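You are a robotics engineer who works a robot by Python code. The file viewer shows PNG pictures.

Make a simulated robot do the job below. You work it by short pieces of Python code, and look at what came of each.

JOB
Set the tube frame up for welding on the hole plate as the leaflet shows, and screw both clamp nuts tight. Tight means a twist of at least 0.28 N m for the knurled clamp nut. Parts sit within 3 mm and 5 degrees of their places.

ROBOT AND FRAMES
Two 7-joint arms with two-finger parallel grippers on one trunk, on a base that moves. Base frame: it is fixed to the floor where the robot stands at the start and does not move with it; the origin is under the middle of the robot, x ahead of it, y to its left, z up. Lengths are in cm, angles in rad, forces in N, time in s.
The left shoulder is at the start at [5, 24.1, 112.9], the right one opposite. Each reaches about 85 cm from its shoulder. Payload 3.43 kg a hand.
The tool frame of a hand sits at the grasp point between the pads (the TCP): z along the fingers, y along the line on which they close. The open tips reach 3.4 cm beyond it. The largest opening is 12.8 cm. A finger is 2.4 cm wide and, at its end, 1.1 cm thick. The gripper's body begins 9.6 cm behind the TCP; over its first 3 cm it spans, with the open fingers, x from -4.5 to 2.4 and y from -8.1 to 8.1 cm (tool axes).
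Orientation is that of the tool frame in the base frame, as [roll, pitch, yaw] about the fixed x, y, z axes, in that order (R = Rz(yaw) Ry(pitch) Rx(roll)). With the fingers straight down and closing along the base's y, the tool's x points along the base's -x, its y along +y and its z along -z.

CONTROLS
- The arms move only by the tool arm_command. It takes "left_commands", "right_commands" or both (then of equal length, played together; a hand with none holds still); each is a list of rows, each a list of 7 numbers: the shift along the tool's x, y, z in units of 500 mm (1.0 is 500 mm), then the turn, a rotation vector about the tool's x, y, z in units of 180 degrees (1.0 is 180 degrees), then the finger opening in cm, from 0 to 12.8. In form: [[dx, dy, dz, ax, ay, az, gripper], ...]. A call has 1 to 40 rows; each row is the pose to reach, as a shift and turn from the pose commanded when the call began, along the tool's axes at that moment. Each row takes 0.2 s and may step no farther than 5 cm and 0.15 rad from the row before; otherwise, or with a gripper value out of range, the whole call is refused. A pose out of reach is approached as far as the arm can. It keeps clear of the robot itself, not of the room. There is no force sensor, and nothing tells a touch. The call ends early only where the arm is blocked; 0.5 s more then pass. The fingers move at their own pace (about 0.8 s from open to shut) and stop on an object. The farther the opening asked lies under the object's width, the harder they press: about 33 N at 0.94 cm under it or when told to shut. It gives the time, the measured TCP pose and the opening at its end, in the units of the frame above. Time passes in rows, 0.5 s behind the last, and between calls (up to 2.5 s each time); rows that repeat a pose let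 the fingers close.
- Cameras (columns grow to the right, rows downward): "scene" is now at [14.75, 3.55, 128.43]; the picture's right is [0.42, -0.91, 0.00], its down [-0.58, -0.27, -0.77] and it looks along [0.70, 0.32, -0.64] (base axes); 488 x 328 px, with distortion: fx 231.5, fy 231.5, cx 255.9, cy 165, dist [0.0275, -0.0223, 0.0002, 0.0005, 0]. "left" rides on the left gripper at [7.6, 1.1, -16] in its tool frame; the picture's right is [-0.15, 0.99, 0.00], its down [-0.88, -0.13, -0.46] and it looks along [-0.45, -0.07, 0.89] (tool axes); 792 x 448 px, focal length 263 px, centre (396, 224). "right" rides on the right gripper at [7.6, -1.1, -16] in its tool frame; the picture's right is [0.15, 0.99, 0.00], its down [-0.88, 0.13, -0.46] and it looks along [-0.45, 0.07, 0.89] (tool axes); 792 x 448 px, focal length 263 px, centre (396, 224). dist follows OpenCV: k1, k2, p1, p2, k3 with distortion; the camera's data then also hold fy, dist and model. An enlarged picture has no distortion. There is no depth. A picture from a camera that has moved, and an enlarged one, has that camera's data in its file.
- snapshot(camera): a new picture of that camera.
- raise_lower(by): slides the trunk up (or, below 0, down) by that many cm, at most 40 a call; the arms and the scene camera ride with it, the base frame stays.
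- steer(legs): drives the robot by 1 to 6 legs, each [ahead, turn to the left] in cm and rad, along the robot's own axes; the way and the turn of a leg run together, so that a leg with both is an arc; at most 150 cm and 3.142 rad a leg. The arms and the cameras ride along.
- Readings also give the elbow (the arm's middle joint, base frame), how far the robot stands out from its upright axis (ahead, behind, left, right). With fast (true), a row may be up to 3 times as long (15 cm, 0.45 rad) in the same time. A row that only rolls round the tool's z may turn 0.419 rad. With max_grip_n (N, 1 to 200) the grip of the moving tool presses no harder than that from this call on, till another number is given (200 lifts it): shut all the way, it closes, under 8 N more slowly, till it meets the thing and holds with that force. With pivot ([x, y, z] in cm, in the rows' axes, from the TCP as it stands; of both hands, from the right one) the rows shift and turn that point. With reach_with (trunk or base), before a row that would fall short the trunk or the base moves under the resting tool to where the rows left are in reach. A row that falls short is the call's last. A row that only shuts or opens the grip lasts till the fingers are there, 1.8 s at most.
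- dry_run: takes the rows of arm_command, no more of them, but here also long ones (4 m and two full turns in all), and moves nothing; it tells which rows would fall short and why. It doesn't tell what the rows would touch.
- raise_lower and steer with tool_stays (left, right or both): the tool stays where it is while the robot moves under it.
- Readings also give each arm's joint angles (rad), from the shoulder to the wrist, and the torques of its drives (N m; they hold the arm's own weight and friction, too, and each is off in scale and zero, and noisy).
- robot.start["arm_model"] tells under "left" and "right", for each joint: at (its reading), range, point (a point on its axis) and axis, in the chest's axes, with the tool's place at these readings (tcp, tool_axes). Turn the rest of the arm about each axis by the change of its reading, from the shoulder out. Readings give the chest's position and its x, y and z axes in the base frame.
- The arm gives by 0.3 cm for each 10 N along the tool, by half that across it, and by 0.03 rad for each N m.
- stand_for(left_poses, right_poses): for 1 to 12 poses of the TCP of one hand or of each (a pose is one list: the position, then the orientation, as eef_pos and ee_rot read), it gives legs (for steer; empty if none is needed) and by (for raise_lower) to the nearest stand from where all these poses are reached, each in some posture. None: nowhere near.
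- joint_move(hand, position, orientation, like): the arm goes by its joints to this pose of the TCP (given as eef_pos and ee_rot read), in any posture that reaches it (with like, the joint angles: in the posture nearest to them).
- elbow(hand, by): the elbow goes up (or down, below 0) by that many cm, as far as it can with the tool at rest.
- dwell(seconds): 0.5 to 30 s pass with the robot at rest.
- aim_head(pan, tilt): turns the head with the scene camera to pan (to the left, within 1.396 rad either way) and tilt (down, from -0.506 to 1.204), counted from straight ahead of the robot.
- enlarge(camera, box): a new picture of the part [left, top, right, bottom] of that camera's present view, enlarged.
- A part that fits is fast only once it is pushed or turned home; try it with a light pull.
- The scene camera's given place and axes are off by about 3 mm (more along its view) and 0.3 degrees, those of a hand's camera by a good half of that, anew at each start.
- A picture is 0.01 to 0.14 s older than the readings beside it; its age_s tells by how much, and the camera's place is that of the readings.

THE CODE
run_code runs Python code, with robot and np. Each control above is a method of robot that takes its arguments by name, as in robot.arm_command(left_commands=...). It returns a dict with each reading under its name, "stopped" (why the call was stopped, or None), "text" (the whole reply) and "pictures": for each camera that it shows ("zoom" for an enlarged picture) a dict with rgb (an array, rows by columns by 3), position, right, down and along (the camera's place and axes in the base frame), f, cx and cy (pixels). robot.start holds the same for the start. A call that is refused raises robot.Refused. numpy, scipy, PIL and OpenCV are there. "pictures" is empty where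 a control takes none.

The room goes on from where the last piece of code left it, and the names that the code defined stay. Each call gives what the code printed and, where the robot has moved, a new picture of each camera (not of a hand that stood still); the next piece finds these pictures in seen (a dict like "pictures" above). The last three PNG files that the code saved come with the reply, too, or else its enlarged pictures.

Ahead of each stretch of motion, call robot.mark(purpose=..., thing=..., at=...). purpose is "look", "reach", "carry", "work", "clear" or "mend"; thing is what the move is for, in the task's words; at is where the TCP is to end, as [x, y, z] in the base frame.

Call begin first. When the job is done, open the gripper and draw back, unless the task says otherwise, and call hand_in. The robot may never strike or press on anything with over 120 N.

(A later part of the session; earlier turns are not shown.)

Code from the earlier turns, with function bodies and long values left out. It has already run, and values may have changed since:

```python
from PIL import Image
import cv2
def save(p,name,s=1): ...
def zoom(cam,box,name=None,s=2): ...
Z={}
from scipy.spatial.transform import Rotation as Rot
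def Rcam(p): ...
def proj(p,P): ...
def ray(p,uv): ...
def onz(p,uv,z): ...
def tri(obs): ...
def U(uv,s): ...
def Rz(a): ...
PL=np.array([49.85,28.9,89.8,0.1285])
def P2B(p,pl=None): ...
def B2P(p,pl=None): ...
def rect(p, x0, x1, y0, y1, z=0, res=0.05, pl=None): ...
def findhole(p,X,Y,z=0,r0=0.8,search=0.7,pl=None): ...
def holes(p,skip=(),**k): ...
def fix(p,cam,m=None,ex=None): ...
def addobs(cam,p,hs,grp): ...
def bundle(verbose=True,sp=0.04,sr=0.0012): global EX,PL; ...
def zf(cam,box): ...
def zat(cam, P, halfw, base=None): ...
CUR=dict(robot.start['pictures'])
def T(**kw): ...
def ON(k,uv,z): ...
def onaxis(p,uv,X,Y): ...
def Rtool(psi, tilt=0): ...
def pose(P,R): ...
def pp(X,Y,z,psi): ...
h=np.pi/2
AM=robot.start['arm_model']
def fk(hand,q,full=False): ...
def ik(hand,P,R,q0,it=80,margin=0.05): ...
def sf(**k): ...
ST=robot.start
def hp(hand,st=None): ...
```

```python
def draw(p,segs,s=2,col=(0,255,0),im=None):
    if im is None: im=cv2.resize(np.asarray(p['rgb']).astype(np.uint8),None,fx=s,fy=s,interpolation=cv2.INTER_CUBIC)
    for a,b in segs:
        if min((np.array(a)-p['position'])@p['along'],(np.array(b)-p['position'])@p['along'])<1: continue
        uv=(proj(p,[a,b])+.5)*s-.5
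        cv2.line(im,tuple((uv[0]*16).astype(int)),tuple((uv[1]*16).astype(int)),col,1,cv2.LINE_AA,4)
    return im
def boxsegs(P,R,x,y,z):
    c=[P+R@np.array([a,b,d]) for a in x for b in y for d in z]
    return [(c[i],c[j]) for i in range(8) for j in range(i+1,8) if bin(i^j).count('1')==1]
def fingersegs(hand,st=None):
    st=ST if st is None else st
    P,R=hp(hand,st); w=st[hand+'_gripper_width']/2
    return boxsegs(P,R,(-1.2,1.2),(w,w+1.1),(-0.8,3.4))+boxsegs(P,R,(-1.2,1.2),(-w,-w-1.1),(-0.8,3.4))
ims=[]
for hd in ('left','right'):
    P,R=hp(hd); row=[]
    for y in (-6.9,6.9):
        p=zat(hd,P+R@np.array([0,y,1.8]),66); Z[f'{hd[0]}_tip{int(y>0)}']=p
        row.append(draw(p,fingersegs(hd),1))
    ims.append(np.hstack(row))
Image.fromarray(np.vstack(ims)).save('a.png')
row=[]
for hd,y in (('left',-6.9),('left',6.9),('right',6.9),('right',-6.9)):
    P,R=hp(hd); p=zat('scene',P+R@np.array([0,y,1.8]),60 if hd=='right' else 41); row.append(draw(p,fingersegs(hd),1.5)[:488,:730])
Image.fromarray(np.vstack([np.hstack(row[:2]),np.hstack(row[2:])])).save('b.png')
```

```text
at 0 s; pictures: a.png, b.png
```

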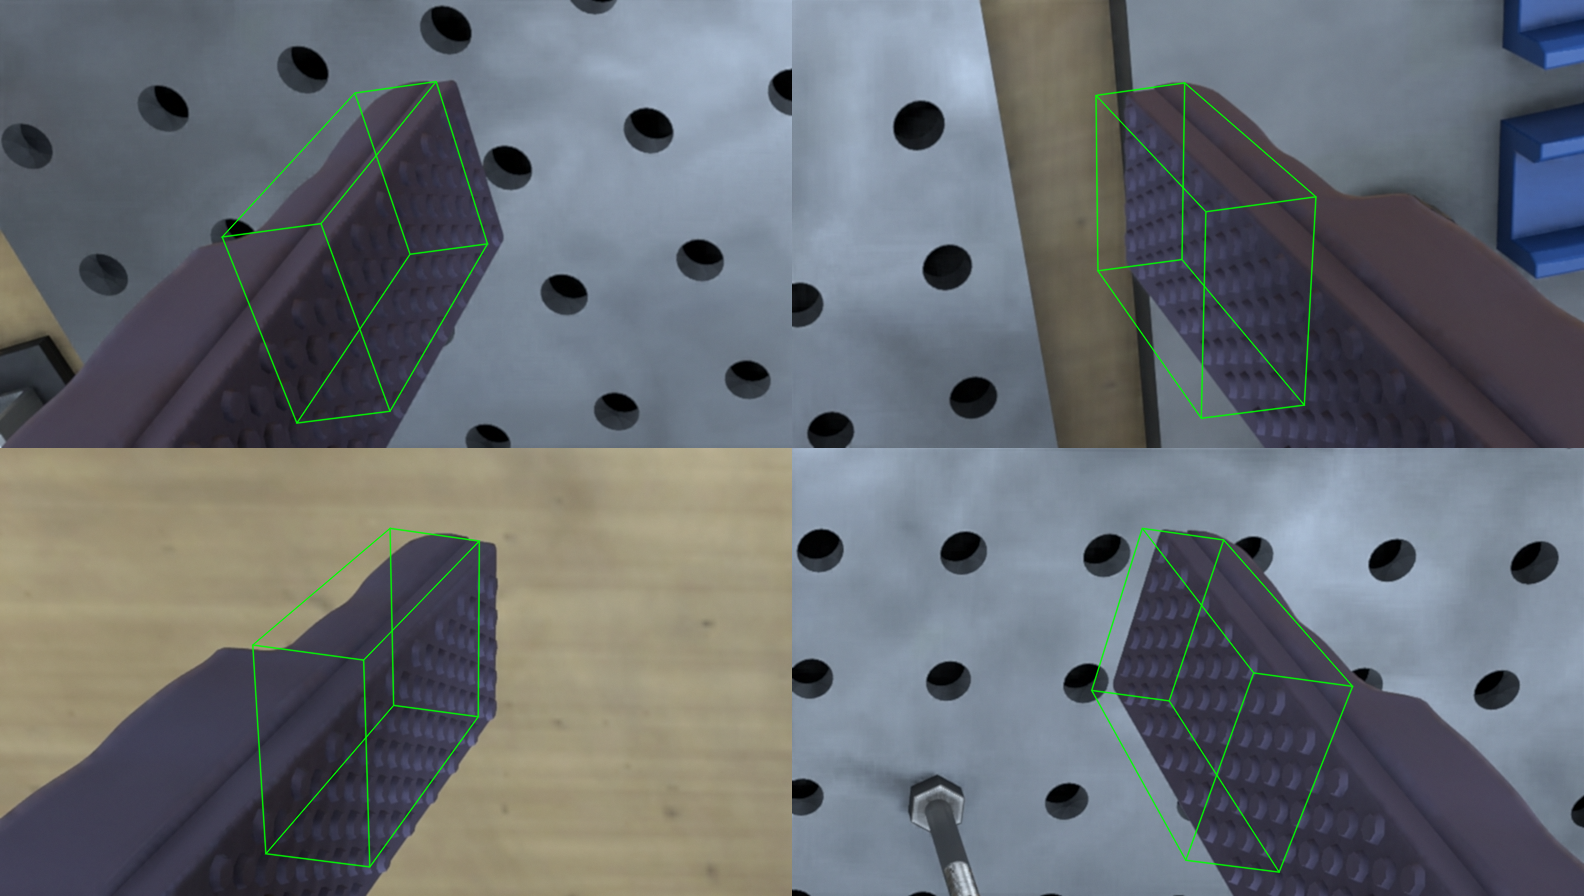

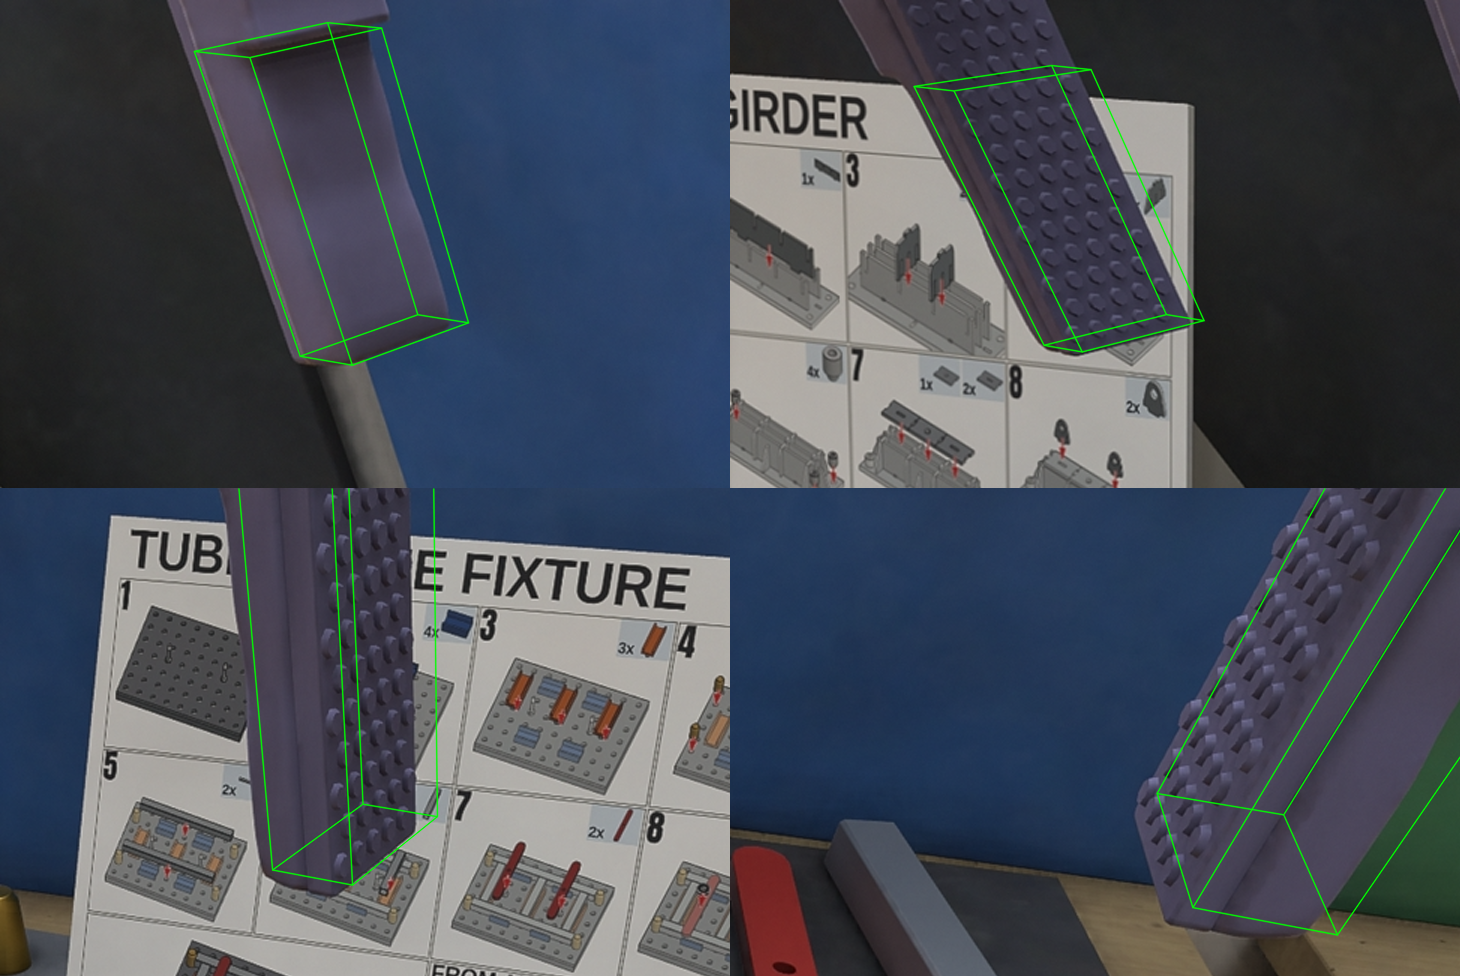

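```python
def ikplate(hand,stand,X,Y,z,psi,q0,dz=0):
    X0,Y0,th=stand; P=Rz(-th)@np.array([X-X0,Y-Y0,PL[2]+z-112.9-dz]); R=Rtool(psi-th)
    # walk there
    p0,r0=fk(hand,q0); q=np.array(q0); 
    psi0=np.arctan2(-r0[1,0],-r0[0,0])
    for s in np.linspace(0,1,15)[1:]:
        q,e=ik(hand,p0+(P-p0)*s,Rtool(psi0+(psi-th-psi0)*s),q,it=30)
    _,_,pts,_=fk(hand,q,True)
    return q,e,np.linalg.norm(pts[5]-pts[1]),pts[3]
qL=np.array(AM['left']['at'])
for sg in (-1,1):
  q=qL
  for n,a in dict(B1=(0.85,42,2.3,sg*h),p1=(10,7.5,3.7,sg*h),B2=(1.3,51.6,2.3,sg*h),p2=(10,-7.5,3.7,sg*h),p3=(-10,7.5,3.7,sg*h),p4=(-10,-7.5,3.7,sg*h),O1=(16.6,48.3,2.3,sg*h),o1=(0,15,3.7,0),O2=(24.4,47.8,2.3,sg*h),o2=(0,-15,3.7,0)).items():
    q,e,d,el=ikplate('left',(-40.5,10,-0.3),*a,q); print(sg,n,q.round(2),round(e,4),round(d,1),el.round(0))
```

```text
-1 B1 [-0.26  1.26  0.54  2.2   1.47 -1.96 -0.79] 0.0 31.3 [ 4. 54. -9.]
-1 p1 [-1.1   2.52  1.1   1.77  1.91 -1.25 -0.26] 0.144 41.7 [29. 41. 11.]
-1 B2 [-0.77  1.21  1.07  2.01  1.44 -1.91 -1.14] 0.0 36.1 [-1. 54. -7.]
-1 p2 [-1.1   2.52  1.16  1.85  1.88 -1.06 -0.15] 0.5265 39.9 [29. 41. 11.]
-1 p3 [-1.1   2.52  1.29  2.32  1.85 -1.25  0.33] 0.1287 28.1 [29. 41. 11.]
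-1 p4 [-1.1   2.52  1.29  2.23  1.86 -1.06  0.26] 0.5151 30.4 [29. 41. 11.]
-1 O1 [-1.1   1.8   1.07  1.45  1.68 -1.55 -1.19] 0.0 48.3 [13. 54.  3.]
-1 o1 [-1.09  2.38  1.16  2.12  1.83 -1.34  1.56] 0.0 33.3 [26. 44. 10.]
-1 O2 [-1.1   2.14  0.79  1.    1.99 -1.4  -1.41] 0.0 55.5 [22. 49.  7.]
-1 o2 [-1.1   2.52  1.2   1.96  1.97 -0.96  1.48] 0.7038 37.4 [29. 41. 11.]
1 B1 [ 0.13  2.17 -0.41  2.2   1.96 -1.05  2.23] 0.0 31.3 [ 5. 50. 17.]
1 p1 [-1.1   2.52  1.1   1.77  1.91 -1.25  2.89] 0.1442 41.7 [29. 41. 11.]
1 B2 [-0.77  1.21  1.07  2.01  1.44 -1.91  2.  ] 0.0 36.1 [-1. 54. -7.]
1 p2 [-1.1   2.52  1.15  1.84  1.9  -1.06  2.95] 0.5271 40.3 [29. 41. 11.]
1 p3 [-0.76  2.52  0.88  2.23  2.19 -0.98  2.95] 0.2861 30.4 [24. 41. 18.]
1 p4 [-0.98  2.52  1.04  2.13  2.1  -0.89  2.95] 0.6254 33.1 [27. 41. 14.]
1 O1 [-0.72  1.9   0.54  1.45  1.84 -1.4   1.92] 0.0001 48.3 [14. 53.  7.]
1 o1 [-0.89  2.47  0.92  2.12  1.95 -1.17  1.5 ] 0.0 33.3 [25. 42. 15.]
1 O2 [-1.04  2.18  0.64  1.    2.09 -1.35  1.71] 0.0002 55.5 [22. 49.  8.]
1 o2 [-1.1   2.52  1.22  2.01  1.9  -0.97  1.57] 0.6973 36.2 [29. 41. 11.]
at 0 s; pictures: none, as the robot has not moved
```

```python
rng=np.random.default_rng(0)
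def sols(hand,stand,X,Y,z,psi,n=40,dz=0):
    X0,Y0,th=stand; P=Rz(-th)@np.array([X-X0,Y-Y0,PL[2]+z-112.9-dz]); R=Rtool(psi-th)
    rg=np.array(AM[hand]['range']); out=[]
    for k in range(n):
        q,e=ik(hand,P,R,rng.uniform(rg[:,0],rg[:,1]),it=60)
        if e<1e-3: out.append((min((q-rg[:,0]).min(),(rg[:,1]-q).min()),q,fk(hand,q,True)[2][3]))
    out.sort(key=lambda a:-a[0]); return out
for n,a in dict(B1=(0.85,42,2.3,-h),p2=(10,-7.5,3.7,-h),p3=(-10,7.5,3.7,-h)).items():
    print(n)
    for m,q,el in sols('left',(-40.5,10,-0.3),*a)[:14]: print('  ',round(m,2),q.round(2),el.round(0))
```

```text
B1
   0.32 [ 0.1   2.21 -0.41  2.2   1.99 -1.   -0.94] [ 5. 49. 18.]
   0.32 [ 1.41  1.71 -1.33  2.2  -1.51  1.62  2.36] [ 3. 55.  1.]
   0.32 [ 0.44  1.89 -0.53  2.2  -1.37  1.35  2.32] [ 3. 54.  9.]
   0.26 [ 2.25  1.73 -2.1   2.2   1.58 -1.75 -0.78] [ 3. 55. -3.]
   0.2 [-0.95  1.41  1.1   2.2  -1.56  1.74  2.36] [ 3. 55. -3.]
   0.19 [-0.6   1.37  0.8   2.2  -1.6   1.82  2.36] [ 3. 55. -5.]
   0.17 [-0.03  2.4  -0.43  2.2  -0.97  0.82  2.07] [ 7. 46. 22.]
   0.15 [ 2.63  0.03  2.42  2.2  -2.57 -0.61 -2.42] [21. 26. 26.]
   0.14 [-1.01  1.42  1.15  2.2  -1.56  1.73  2.36] [ 3. 55. -2.]
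   0.12 [-0.41  1.32  0.64  2.2   1.51 -1.88 -0.78] [ 4. 54. -7.]
   0.11 [ 2.23 -0.29  2.07  2.2   1.16  1.02  0.25] [29. 17. 18.]
   0.08 [ 2.17 -0.32  2.02  2.2   1.2   1.07  0.22] [30. 16. 16.]
   0.08 [ 2.16 -0.33  2.02  2.2  -1.93 -1.08 -2.92] [30. 16. 16.]
   0.07 [ 2.16 -0.33  2.02  2.2   1.21  1.08  0.22] [30. 16. 16.]
p2
   0.4 [ 1.8  -0.   -1.83  1.03  1.9  -1.47 -0.28] [35. 22.  6.]
   0.35 [ 1.91 -0.05 -2.06  1.03  2.14 -1.35 -0.34] [34. 21. 10.]
   0.34 [ 1.93 -0.06 -2.09  1.03  2.17 -1.34 -0.35] [34. 21. 10.]
   0.13 [ 1.76  0.01 -1.77  1.03 -1.31  1.5   2.87] [36. 22.  5.]
   0.13 [ 1.73  0.01 -1.71  1.03 -1.37  1.54  2.88] [36. 23.  5.]
   0.12 [ 1.72  0.01 -1.69  1.03 -1.39  1.55  2.88] [36. 23.  4.]
   0.12 [ 1.53  0.   -1.36  1.03 -1.71  1.74  2.88] [36. 22. -1.]
   0.1 [ 1.37 -0.06 -1.04  1.03 -2.04  1.91  2.83] [35. 21. -5.]
   0.1 [ 1.37 -0.06 -1.04  1.03  1.09 -1.91 -0.32] [35. 20. -5.]
   0.09 [ 1.36 -0.06 -1.03  1.03  1.08 -1.91 -0.32] [35. 20. -5.]
   0.08 [ 1.35 -0.07 -1.01  1.03  1.06 -1.93 -0.33] [35. 20. -6.]
   0.06 [ 1.33 -0.09 -0.96  1.03  1.   -1.95 -0.34] [35. 20. -6.]
p3
   0.29 [ 1.71  0.47 -1.56  2.22  1.72 -1.56  0.48] [33. 37.  4.]
   0.29 [ 1.75  0.48 -1.59  2.22 -1.41  1.52 -2.67] [33. 37.  5.]
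   0.26 [ 2.08  0.42 -1.9   2.22 -1.25  1.22 -2.75] [31. 35. 14.]
   0.12 [ 1.36  0.42 -1.23  2.22 -1.57  1.89 -2.64] [34. 35. -5.]
   0.11 [ 1.36  0.42 -1.23  2.22 -1.58  1.89 -2.64] [34. 35. -6.]
   0.1 [ 1.35  0.41 -1.22  2.22  1.56 -1.9   0.5 ] [34. 35. -6.]
   0.1 [ 1.34  0.41 -1.21  2.22  1.56 -1.91  0.5 ] [34. 35. -6.]
   0.09 [ 1.33  0.41 -1.2   2.22 -1.59  1.92 -2.64] [34. 35. -6.]
   0.07 [ 1.31  0.4  -1.18  2.22  1.55 -1.94  0.5 ] [33. 34. -7.]
   0.06 [ 1.3   0.4  -1.18  2.22  1.54 -1.95  0.5 ] [33. 34. -7.]
   0.05 [ 2.69  0.01 -2.44  2.22 -0.51  0.63  2.95] [20. 23. 27.]
at 0 s; pictures: none, as the robot has not moved
```

```python
from scipy.spatial.transform import Slerp
CMD={}
def upd(r,sync=()):
    global ST
    ST=r
    for k,p in r.get('pictures',{}).items():
        if k!='zoom': CUR[k]=p
    if r.get('stopped'): print('STOPPED:',r['stopped'])
    for hd in sync: CMD[hd]=hp(hd)
    return r
GRIP={'left':12.8,'right':12.8}
def path(start,wps,g0):
    # wps: dicts P,R,g,v (cm per row),w (rad per row),r (corner radius)
    Ps=[start[0]]; Rs=[start[1]]; gs=[g0]; vs=[]; ws=[]; rs=[0]
    for w in wps:
        Ps.append(np.array(w.get('P',Ps[-1]),float)); Rs.append(w.get('R',Rs[-1])); gs.append(w.get('g',gs[-1])); vs.append(w.get('v',4.2)); ws.append(w.get('w',0.135)); rs.append(w.get('r',0))
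    n=len(wps); N=200; pts=[];rot=[];gg=[];vv=[];wv=[]
    L=[np.linalg.norm(Ps[i+1]-Ps[i]) for i in range(n)]
    for i in range(n):
        sl=Slerp([0,1],Rot.from_matrix([Rs[i],Rs[i+1]]))
        ts=np.linspace(0,1,N+1)[(1 if i else 0):]
        rr=sl(ts).as_matrix()
        for t,r_ in zip(ts,rr):
            p=Ps[i]+(Ps[i+1]-Ps[i])*t
            for j,d in ((i,t*L[i]),(i+1,-(1-t)*L[i])):
                if 0<j<n and rs[j]>0 and L[j-1]>1e-6 and L[j]>1e-6:
                    ra=min(rs[j],L[j-1]*.5); rb=min(rs[j],L[j]*.5)
                    if -ra<d<rb:
                        u=.5+.5*(d/ra if d<0 else d/rb); A=Ps[j]+(Ps[j-1]-Ps[j])*ra/L[j-1]; B=Ps[j]+(Ps[j+1]-Ps[j])*rb/L[j]
                        p=(1-u)**2*A+2*u*(1-u)*Ps[j]+u*u*B
            pts.append(p); rot.append(r_); gg.append(gs[i]+(gs[i+1]-gs[i])*t); vv.append(vs[i]); wv.append(ws[i])
    pts=np.array(pts); RR=Rot.from_matrix(np.array(rot)); gg=np.array(gg)
    dp=np.linalg.norm(np.diff(pts,axis=0),axis=1); da=(RR[1:]*RR[:-1].inv()).magnitude()
    ds=np.maximum(np.maximum(dp,da*30),1e-7)
    vlim=ds/np.maximum(np.maximum(dp/np.array(vv[1:]),da/np.array(wv[1:])),1e-9)
    acc=1.6; v=np.r_[0.3,np.minimum(vlim[1:],vlim[:-1]),0.15]
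    for k in range(1,len(v)): v[k]=min(v[k],np.sqrt(v[k-1]**2+2*acc*ds[k-1]))
    for k in range(len(v)-2,-1,-1): v[k]=min(v[k],np.sqrt(v[k+1]**2+2*acc*ds[k]))
    t=np.r_[0,np.cumsum(ds/np.minimum((v[1:]+v[:-1])/2,vlim))]; m=max(1,int(np.ceil(t[-1]-1e-6)))
    tt=np.linspace(0,t[-1],m+1)[1:]; tt[-1]=t[-1]; sl=Slerp(t,RR)
    return [(np.array([np.interp(x,t,pts[:,k]) for k in range(3)]),sl(x).as_matrix(),float(np.interp(x,t,gg))) for x in tt]
def torows(start,poses):
    P0,R0=start
    return [[*map(float,R0.T@(P-P0)/50),*map(float,Rot.from_matrix(R0.T@R).as_rotvec()/np.pi),float(np.clip(g,0,12.8))] for P,R,g in poses]
def play(hand,poses,sync=False,other=None,**kw):
    oh='right' if hand=='left' else 'left'
    if other is not None:
        n=max(len(poses),len(other)); poses=poses+[poses[-1]]*(n-len(poses)); other=other+[other[-1]]*(n-len(other))
    for k in range(0,len(poses),40):
        ch=poses[k:k+40]; a={hand+'_commands':torows(CMD[hand],ch)}
        if other is not None: oc=other[k:k+40]; a[oh+'_commands']=torows(CMD[oh],oc)
        r=upd(robot.arm_command(**a,**kw)); CMD[hand]=ch[-1][:2]; GRIP[hand]=ch[-1][2]
        if other is not None: CMD[oh]=oc[-1][:2]; GRIP[oh]=oc[-1][2]
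        if r.get('stopped'): print(r['text']); break
    rep(hand)
    if sync: CMD[hand]=hp(hand)
    return r
def go(hand,*wps,**kw): return play(hand,path(CMD[hand],wps,GRIP[hand]),**kw)
def dry(hand,*wps):
    rows=torows(CMD[hand],path(CMD[hand],wps,GRIP[hand])); 
    if len(rows)>40: rows=rows[::-1][::2][::-1]
    print(len(rows),robot.dry_run(**{hand+'_commands':rows})['text'])
def psi_of(R): return (np.arctan2(-R[1,0],-R[0,0])-PL[3]+np.pi)%(2*np.pi)-np.pi
def rep(hand):
    P,R=hp(hand); Pc,Rc=CMD[hand]
    print(hand,'t',ST['time'],'plate',B2P(P).round(2),'psi %.3f'%psi_of(R),'err',(Rz(-PL[3])@(P-Pc)).round(2),(Rz(-PL[3])@Rot.from_matrix(R@Rc.T).as_rotvec()).round(4),'w',ST[hand+'_gripper_width'],'\n   q',ST[hand+'_joint angles'],'tq',ST[hand+'_joint torques'])
def W(X,Y,z,psi=None,**k):
    d=dict(P=P2B([X,Y,z]),**k)
    if psi is not None: d['R']=Rtool(psi+PL[3])
    return d
def mark(purpose,thing,P): robot.mark(purpose=purpose,thing=thing,at=[round(float(a),1) for a in P])
def stand():
    x,y,th=ST['robot x, y, heading']; return np.r_[B2P([x,y,0])[:2],th-PL[3]].round(3)
tgt=P2B([-40.5,10,0]); d=np.arctan2(tgt[1],tgt[0])
mark('reach','blue saddle',P2B([0.85,42,12]))
r=upd(robot.steer(legs=[[0,float(d)],[float(np.hypot(*tgt[:2])),0],[0,float(-0.3+PL[3]-d)]]),sync=('left','right'))
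print(r['text']); print(stand())
```

```text
STOPPED: stopped in leg 2: the robot was blocked (the scanner: something stands in the base's way); the commanded pose is now the measured one
time: 9.8
left_eef_pos: [-19.73, 78.12, 121.43]
left_ee_rot: [-3.141, 0.002, -1.852]
left_gripper_width: 12.79
left_joint angles: [-0.199, 2.361, 0.515, 1.375, 2.323, -1.873, 0.218]
left_joint torques: [8.82, 7.8, 3.37, -3.63, 0.05, -0.01, 0.02]
left_elbow: [-31.81, 52.6, 134.85]
right_eef_pos: [12.14, 59.72, 124.57]
right_ee_rot: [3.141, 0.003, -1.85]
right_gripper_width: 12.78
right_joint angles: [2.311, -0.017, -1.26, 1.234, -0.895, 2.011, -1.613]
right_joint torques: [9.57, 3.67, 4.09, -2.8, 0.05, -0.06, 0.02]
right_elbow: [36.44, 49.76, 134.25]
trunk travel left (down, up): [-30.0, 10.1]
robot x, y, heading: [8.48, 29.31, 1.295]
stands out: [43.6, 28.0, 52.2, 29.6]
chest position: [8.54, 29.36, 112.94]
chest axes: [[0.2761, 0.9611, 0.0], [-0.9611, 0.2761, 0.0], [0.0, 0.0, 1.0]]
head pan, tilt: [0.429, 0.691]
stopped in leg 2: the robot was blocked (the scanner: something stands in the base's way); the commanded pose is now the measured one
[-41.269   5.667   1.167]
at 10 s; pictures: scene, right, left
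```

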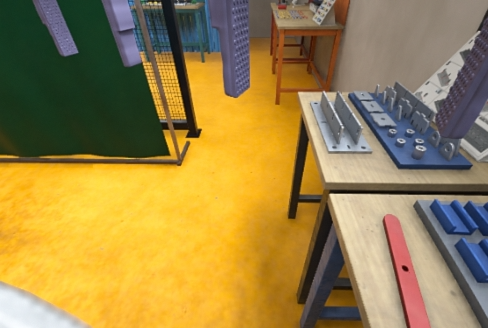

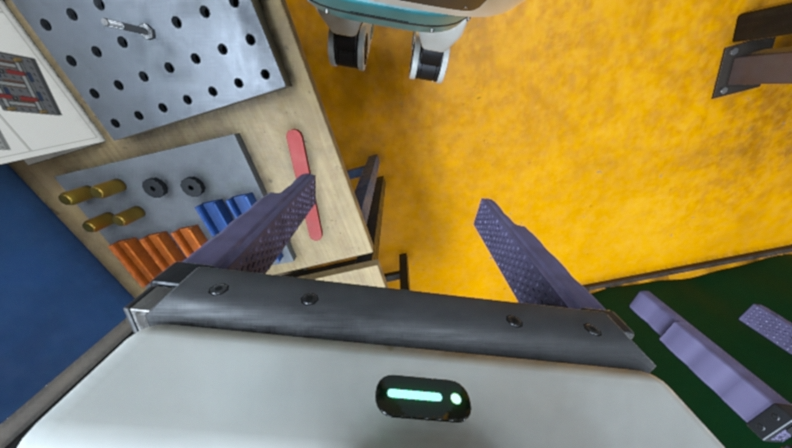

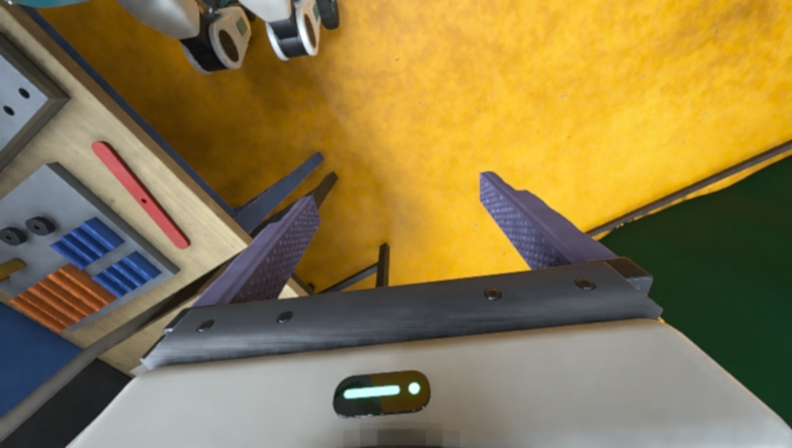

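```python
Z['r2_plate']=zf('right',[0,0,300,170])
hs=holes(Z['r2_plate']); a=np.array([x[3] for x in hs]); print(len(a),a.mean(0).round(3),a.std(0).round(3))
addobs('right',Z['r2_plate']['raw'],hs,'right1')
bundle()
Z['r2_t']=zf('right',[40,130,280,290]); save(Z['r2_t'],'a.png',1.5)
Z['l2_t']=zf('left',[0,130,260,340]); save(Z['l2_t'],'b.png',1.5)
Z['s2_t']=zf('scene',[330,190,488,328]); save(Z['s2_t'],'c.png',2.5)
```

```text
21 [-0.202 -0.131  0.786  0.007] [0.017 0.017 0.006 0.001]
PL [50.1332 28.8628 89.5228  0.1279] sd [0.0571 0.0921 0.1293 0.0014] rms 0.18
scene [ 1.365e-01  2.774e-01  3.290e-02 -2.000e-04  3.300e-03  3.100e-03] sd [0.086 0.116 0.111 0.001 0.002 0.001]
left [ 0.0152  0.0138 -0.1063 -0.0004  0.0019 -0.0019] sd [0.085 0.09  0.124 0.001 0.001 0.001]
right [-0.1295  0.0506 -0.0029  0.0004  0.0005  0.0002] sd [0.067 0.077 0.125 0.001 0.001 0.001]
   left0 [ 0.001  0.001 -0.004 -0.     0.001 -0.001]
   right0 [-0.004 -0.01   0.008  0.    -0.     0.001]
   right1 [-0.007  0.015 -0.008 -0.     0.    -0.001]
   scene0 [ 0.003  0.007  0.    -0.     0.     0.   ]
at 10 s; pictures: a.png, b.png, c.png
```

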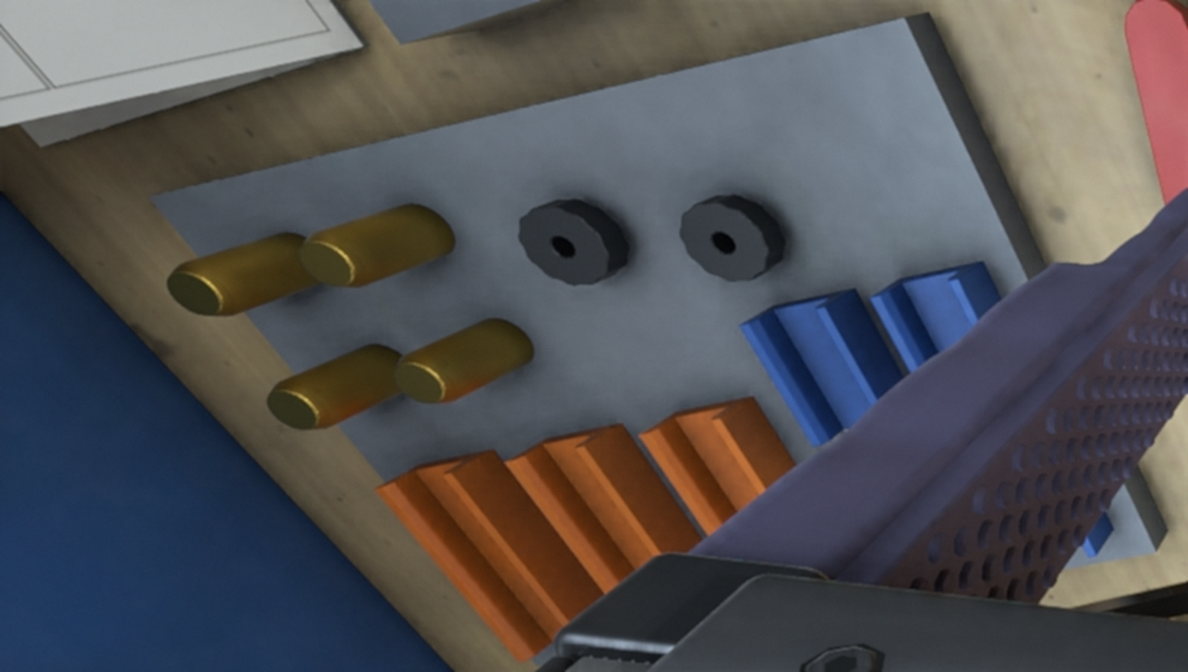

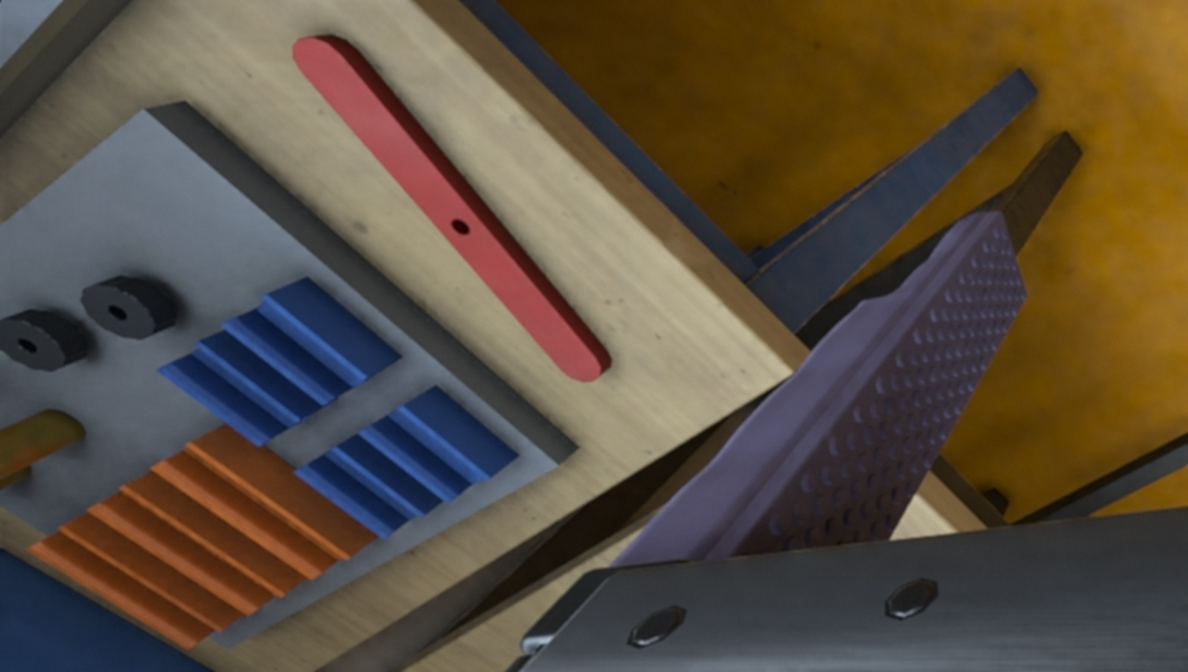

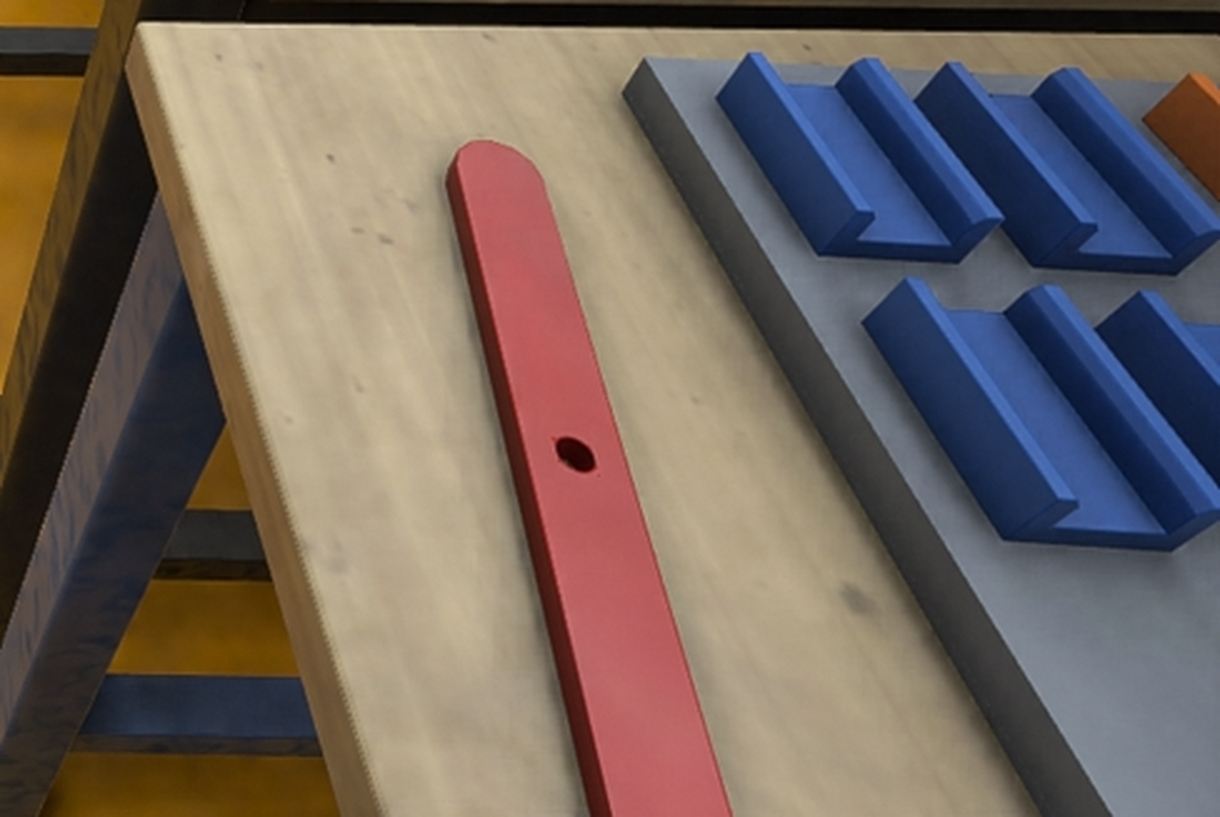

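```python
def refix():
    for k in Z:
        if 'raw' in Z[k]: Z[k]=fix(Z[k]['raw'],Z[k]['cam'])
refix()
for n,a,b in (('P1',(580,228),(420,382)),('P2',(804,270),(328,262)),('P3',(766,115),(293,408)),('P4',(981,149),(195,294)),('N1',(225,698),(723,242)),('N2',(534,532),(563,246))):
    print(n,*T(s_p=a,r2_t=b))
print('strap1 hole',*T(s2_t=(575,454),l2_t=(460,227)))
print('ends',ON('l2_t',(300,42),-2.3),ON('l2_t',(598,378),-2.3))
mark('reach','blue saddle',P2B([0.85,42,12]))
r=upd(robot.steer(legs=[[0,float(-0.26-stand()[2])]]),sync=('left','right'))
print(r['text']); print(stand())
```

```text
P1 [24.44 36.2   3.4 ] [0.03 0.03]
P2 [24.06 29.99  3.39] [0.02 0.02]
P3 [31.3  35.79  3.43] [0.01 0.01]
P4 [31.13 29.71  3.39] [0.01 0.01]
N1 [ 8.66 34.16  0.5 ] [0. 0.]
N2 [16.18 32.35  0.53] [0.02 0.02]
strap1 hole [-12.27  41.53  -2.24] [0.07 0.07]
ends [-14.81  29.5   -2.3 ] [-10.28  53.69  -2.3 ]
time: 13.8
left_eef_pos: [53.22, 63.65, 121.54]
left_ee_rot: [3.14, 0.002, 2.988]
left_gripper_width: 12.79
left_joint angles: [-0.201, 2.361, 0.515, 1.375, 2.321, -1.873, 0.216]
left_joint torques: [9.36, 7.41, 3.39, -3.4, 0.03, 0.05, 0.02]
left_elbow: [26.36, 72.41, 134.89]
right_eef_pos: [38.93, 29.67, 124.54]
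right_ee_rot: [3.141, 0.0, 2.991]
right_gripper_width: 12.78
right_joint angles: [2.311, -0.017, -1.26, 1.234, -0.895, 2.011, -1.613]
right_joint torques: [9.94, 3.25, 4.01, -2.96, 0.02, -0.01, 0.01]
right_elbow: [32.45, 3.5, 134.21]
trunk travel left (down, up): [-30.0, 10.1]
robot x, y, heading: [8.28, 29.51, -0.154]
stands out: [43.6, 28.0, 52.3, 29.5]
chest position: [8.53, 29.39, 112.94]
chest axes: [[0.9887, -0.1501, 0.0001], [0.1501, 0.9887, -0.0003], [-0.0001, 0.0003, 1.0]]
head pan, tilt: [0.429, 0.691]
[-41.429   5.982  -0.282]
at 14 s; pictures: scene, right, left
```

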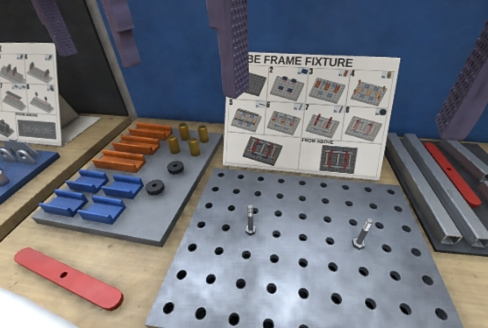

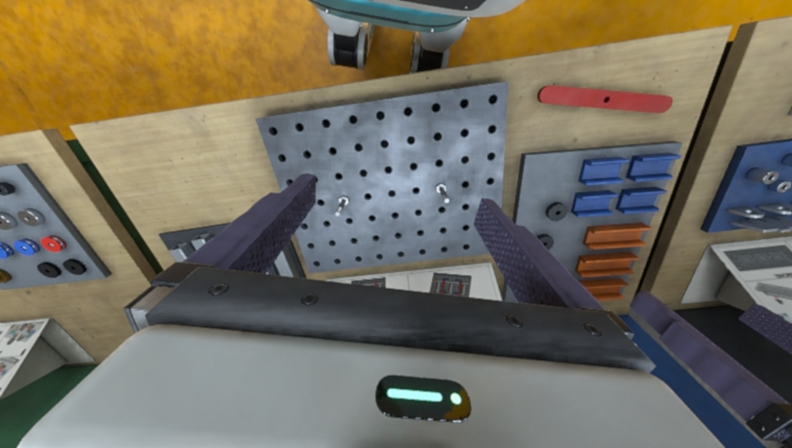

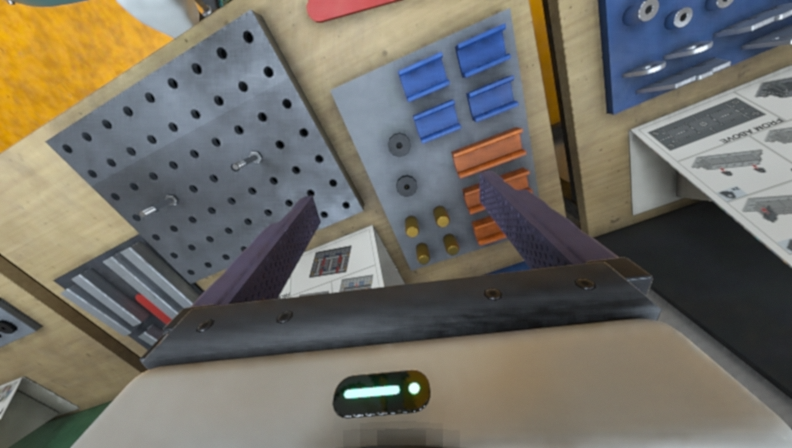

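```python
zoom('scene',[260,66,345,110],'a.png',2.5)
zoom('scene',[226,96,311,140],'b.png',2.5)
zoom('scene',[305,130,375,177],'c.png',2.5)
for cam,box,g in (('scene',[150,165,450,328],'scene2'),('right',[250,75,520,280],'right2'),('left',[40,5,370,285],'left2')):
    p=zf(cam,box); hs=holes(p); a=np.array([x[3] for x in hs]); print(g,len(a),a.mean(0).round(3),a.std(0).round(3)); addobs(cam,p['raw'],hs,g)
bundle(); refix()
Z['l3_t']=zf('left',[370,20,560,270])
```

```text
scene2 56 [ 0.06  -0.005  0.797  0.01 ] [0.011 0.015 0.005 0.003]
right2 55 [-0.138 -0.151  0.765  0.008] [0.024 0.015 0.007 0.002]
left2 55 [ 0.06  -0.07   0.757  0.013] [0.006 0.024 0.011 0.007]
PL [50.0834 28.8476 89.5299  0.1277] sd [0.0493 0.0638 0.1267 0.001 ] rms 0.18
scene [ 1.133e-01  3.372e-01 -1.360e-02 -1.000e-04  3.700e-03  3.400e-03] sd [0.068 0.107 0.098 0.001 0.001 0.001]
left [ 0.0259 -0.0076 -0.1298  0.0006  0.0016 -0.002 ] sd [0.064 0.081 0.121 0.001 0.001 0.001]
right [-0.1016  0.0543 -0.0336  0.0003  0.001   0.001 ] sd [0.055 0.071 0.119 0.001 0.001 0.001]
   left0 [-0.009  0.006 -0.002 -0.001  0.    -0.   ]
   left2 [ 0.011 -0.006 -0.002  0.001  0.    -0.   ]
   right0 [-0.026 -0.035  0.002  0.001 -0.001  0.   ]
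   right1 [-0.004  0.016 -0.011 -0.     0.    -0.001]
   right2 [ 0.021  0.023  0.008 -0.001  0.001  0.001]
   scene0 [ 0.006 -0.006  0.002  0.     0.     0.   ]
   scene2 [-0.003  0.014 -0.003 -0.     0.     0.   ]
at 14 s; pictures: a.png, b.png, c.png
```

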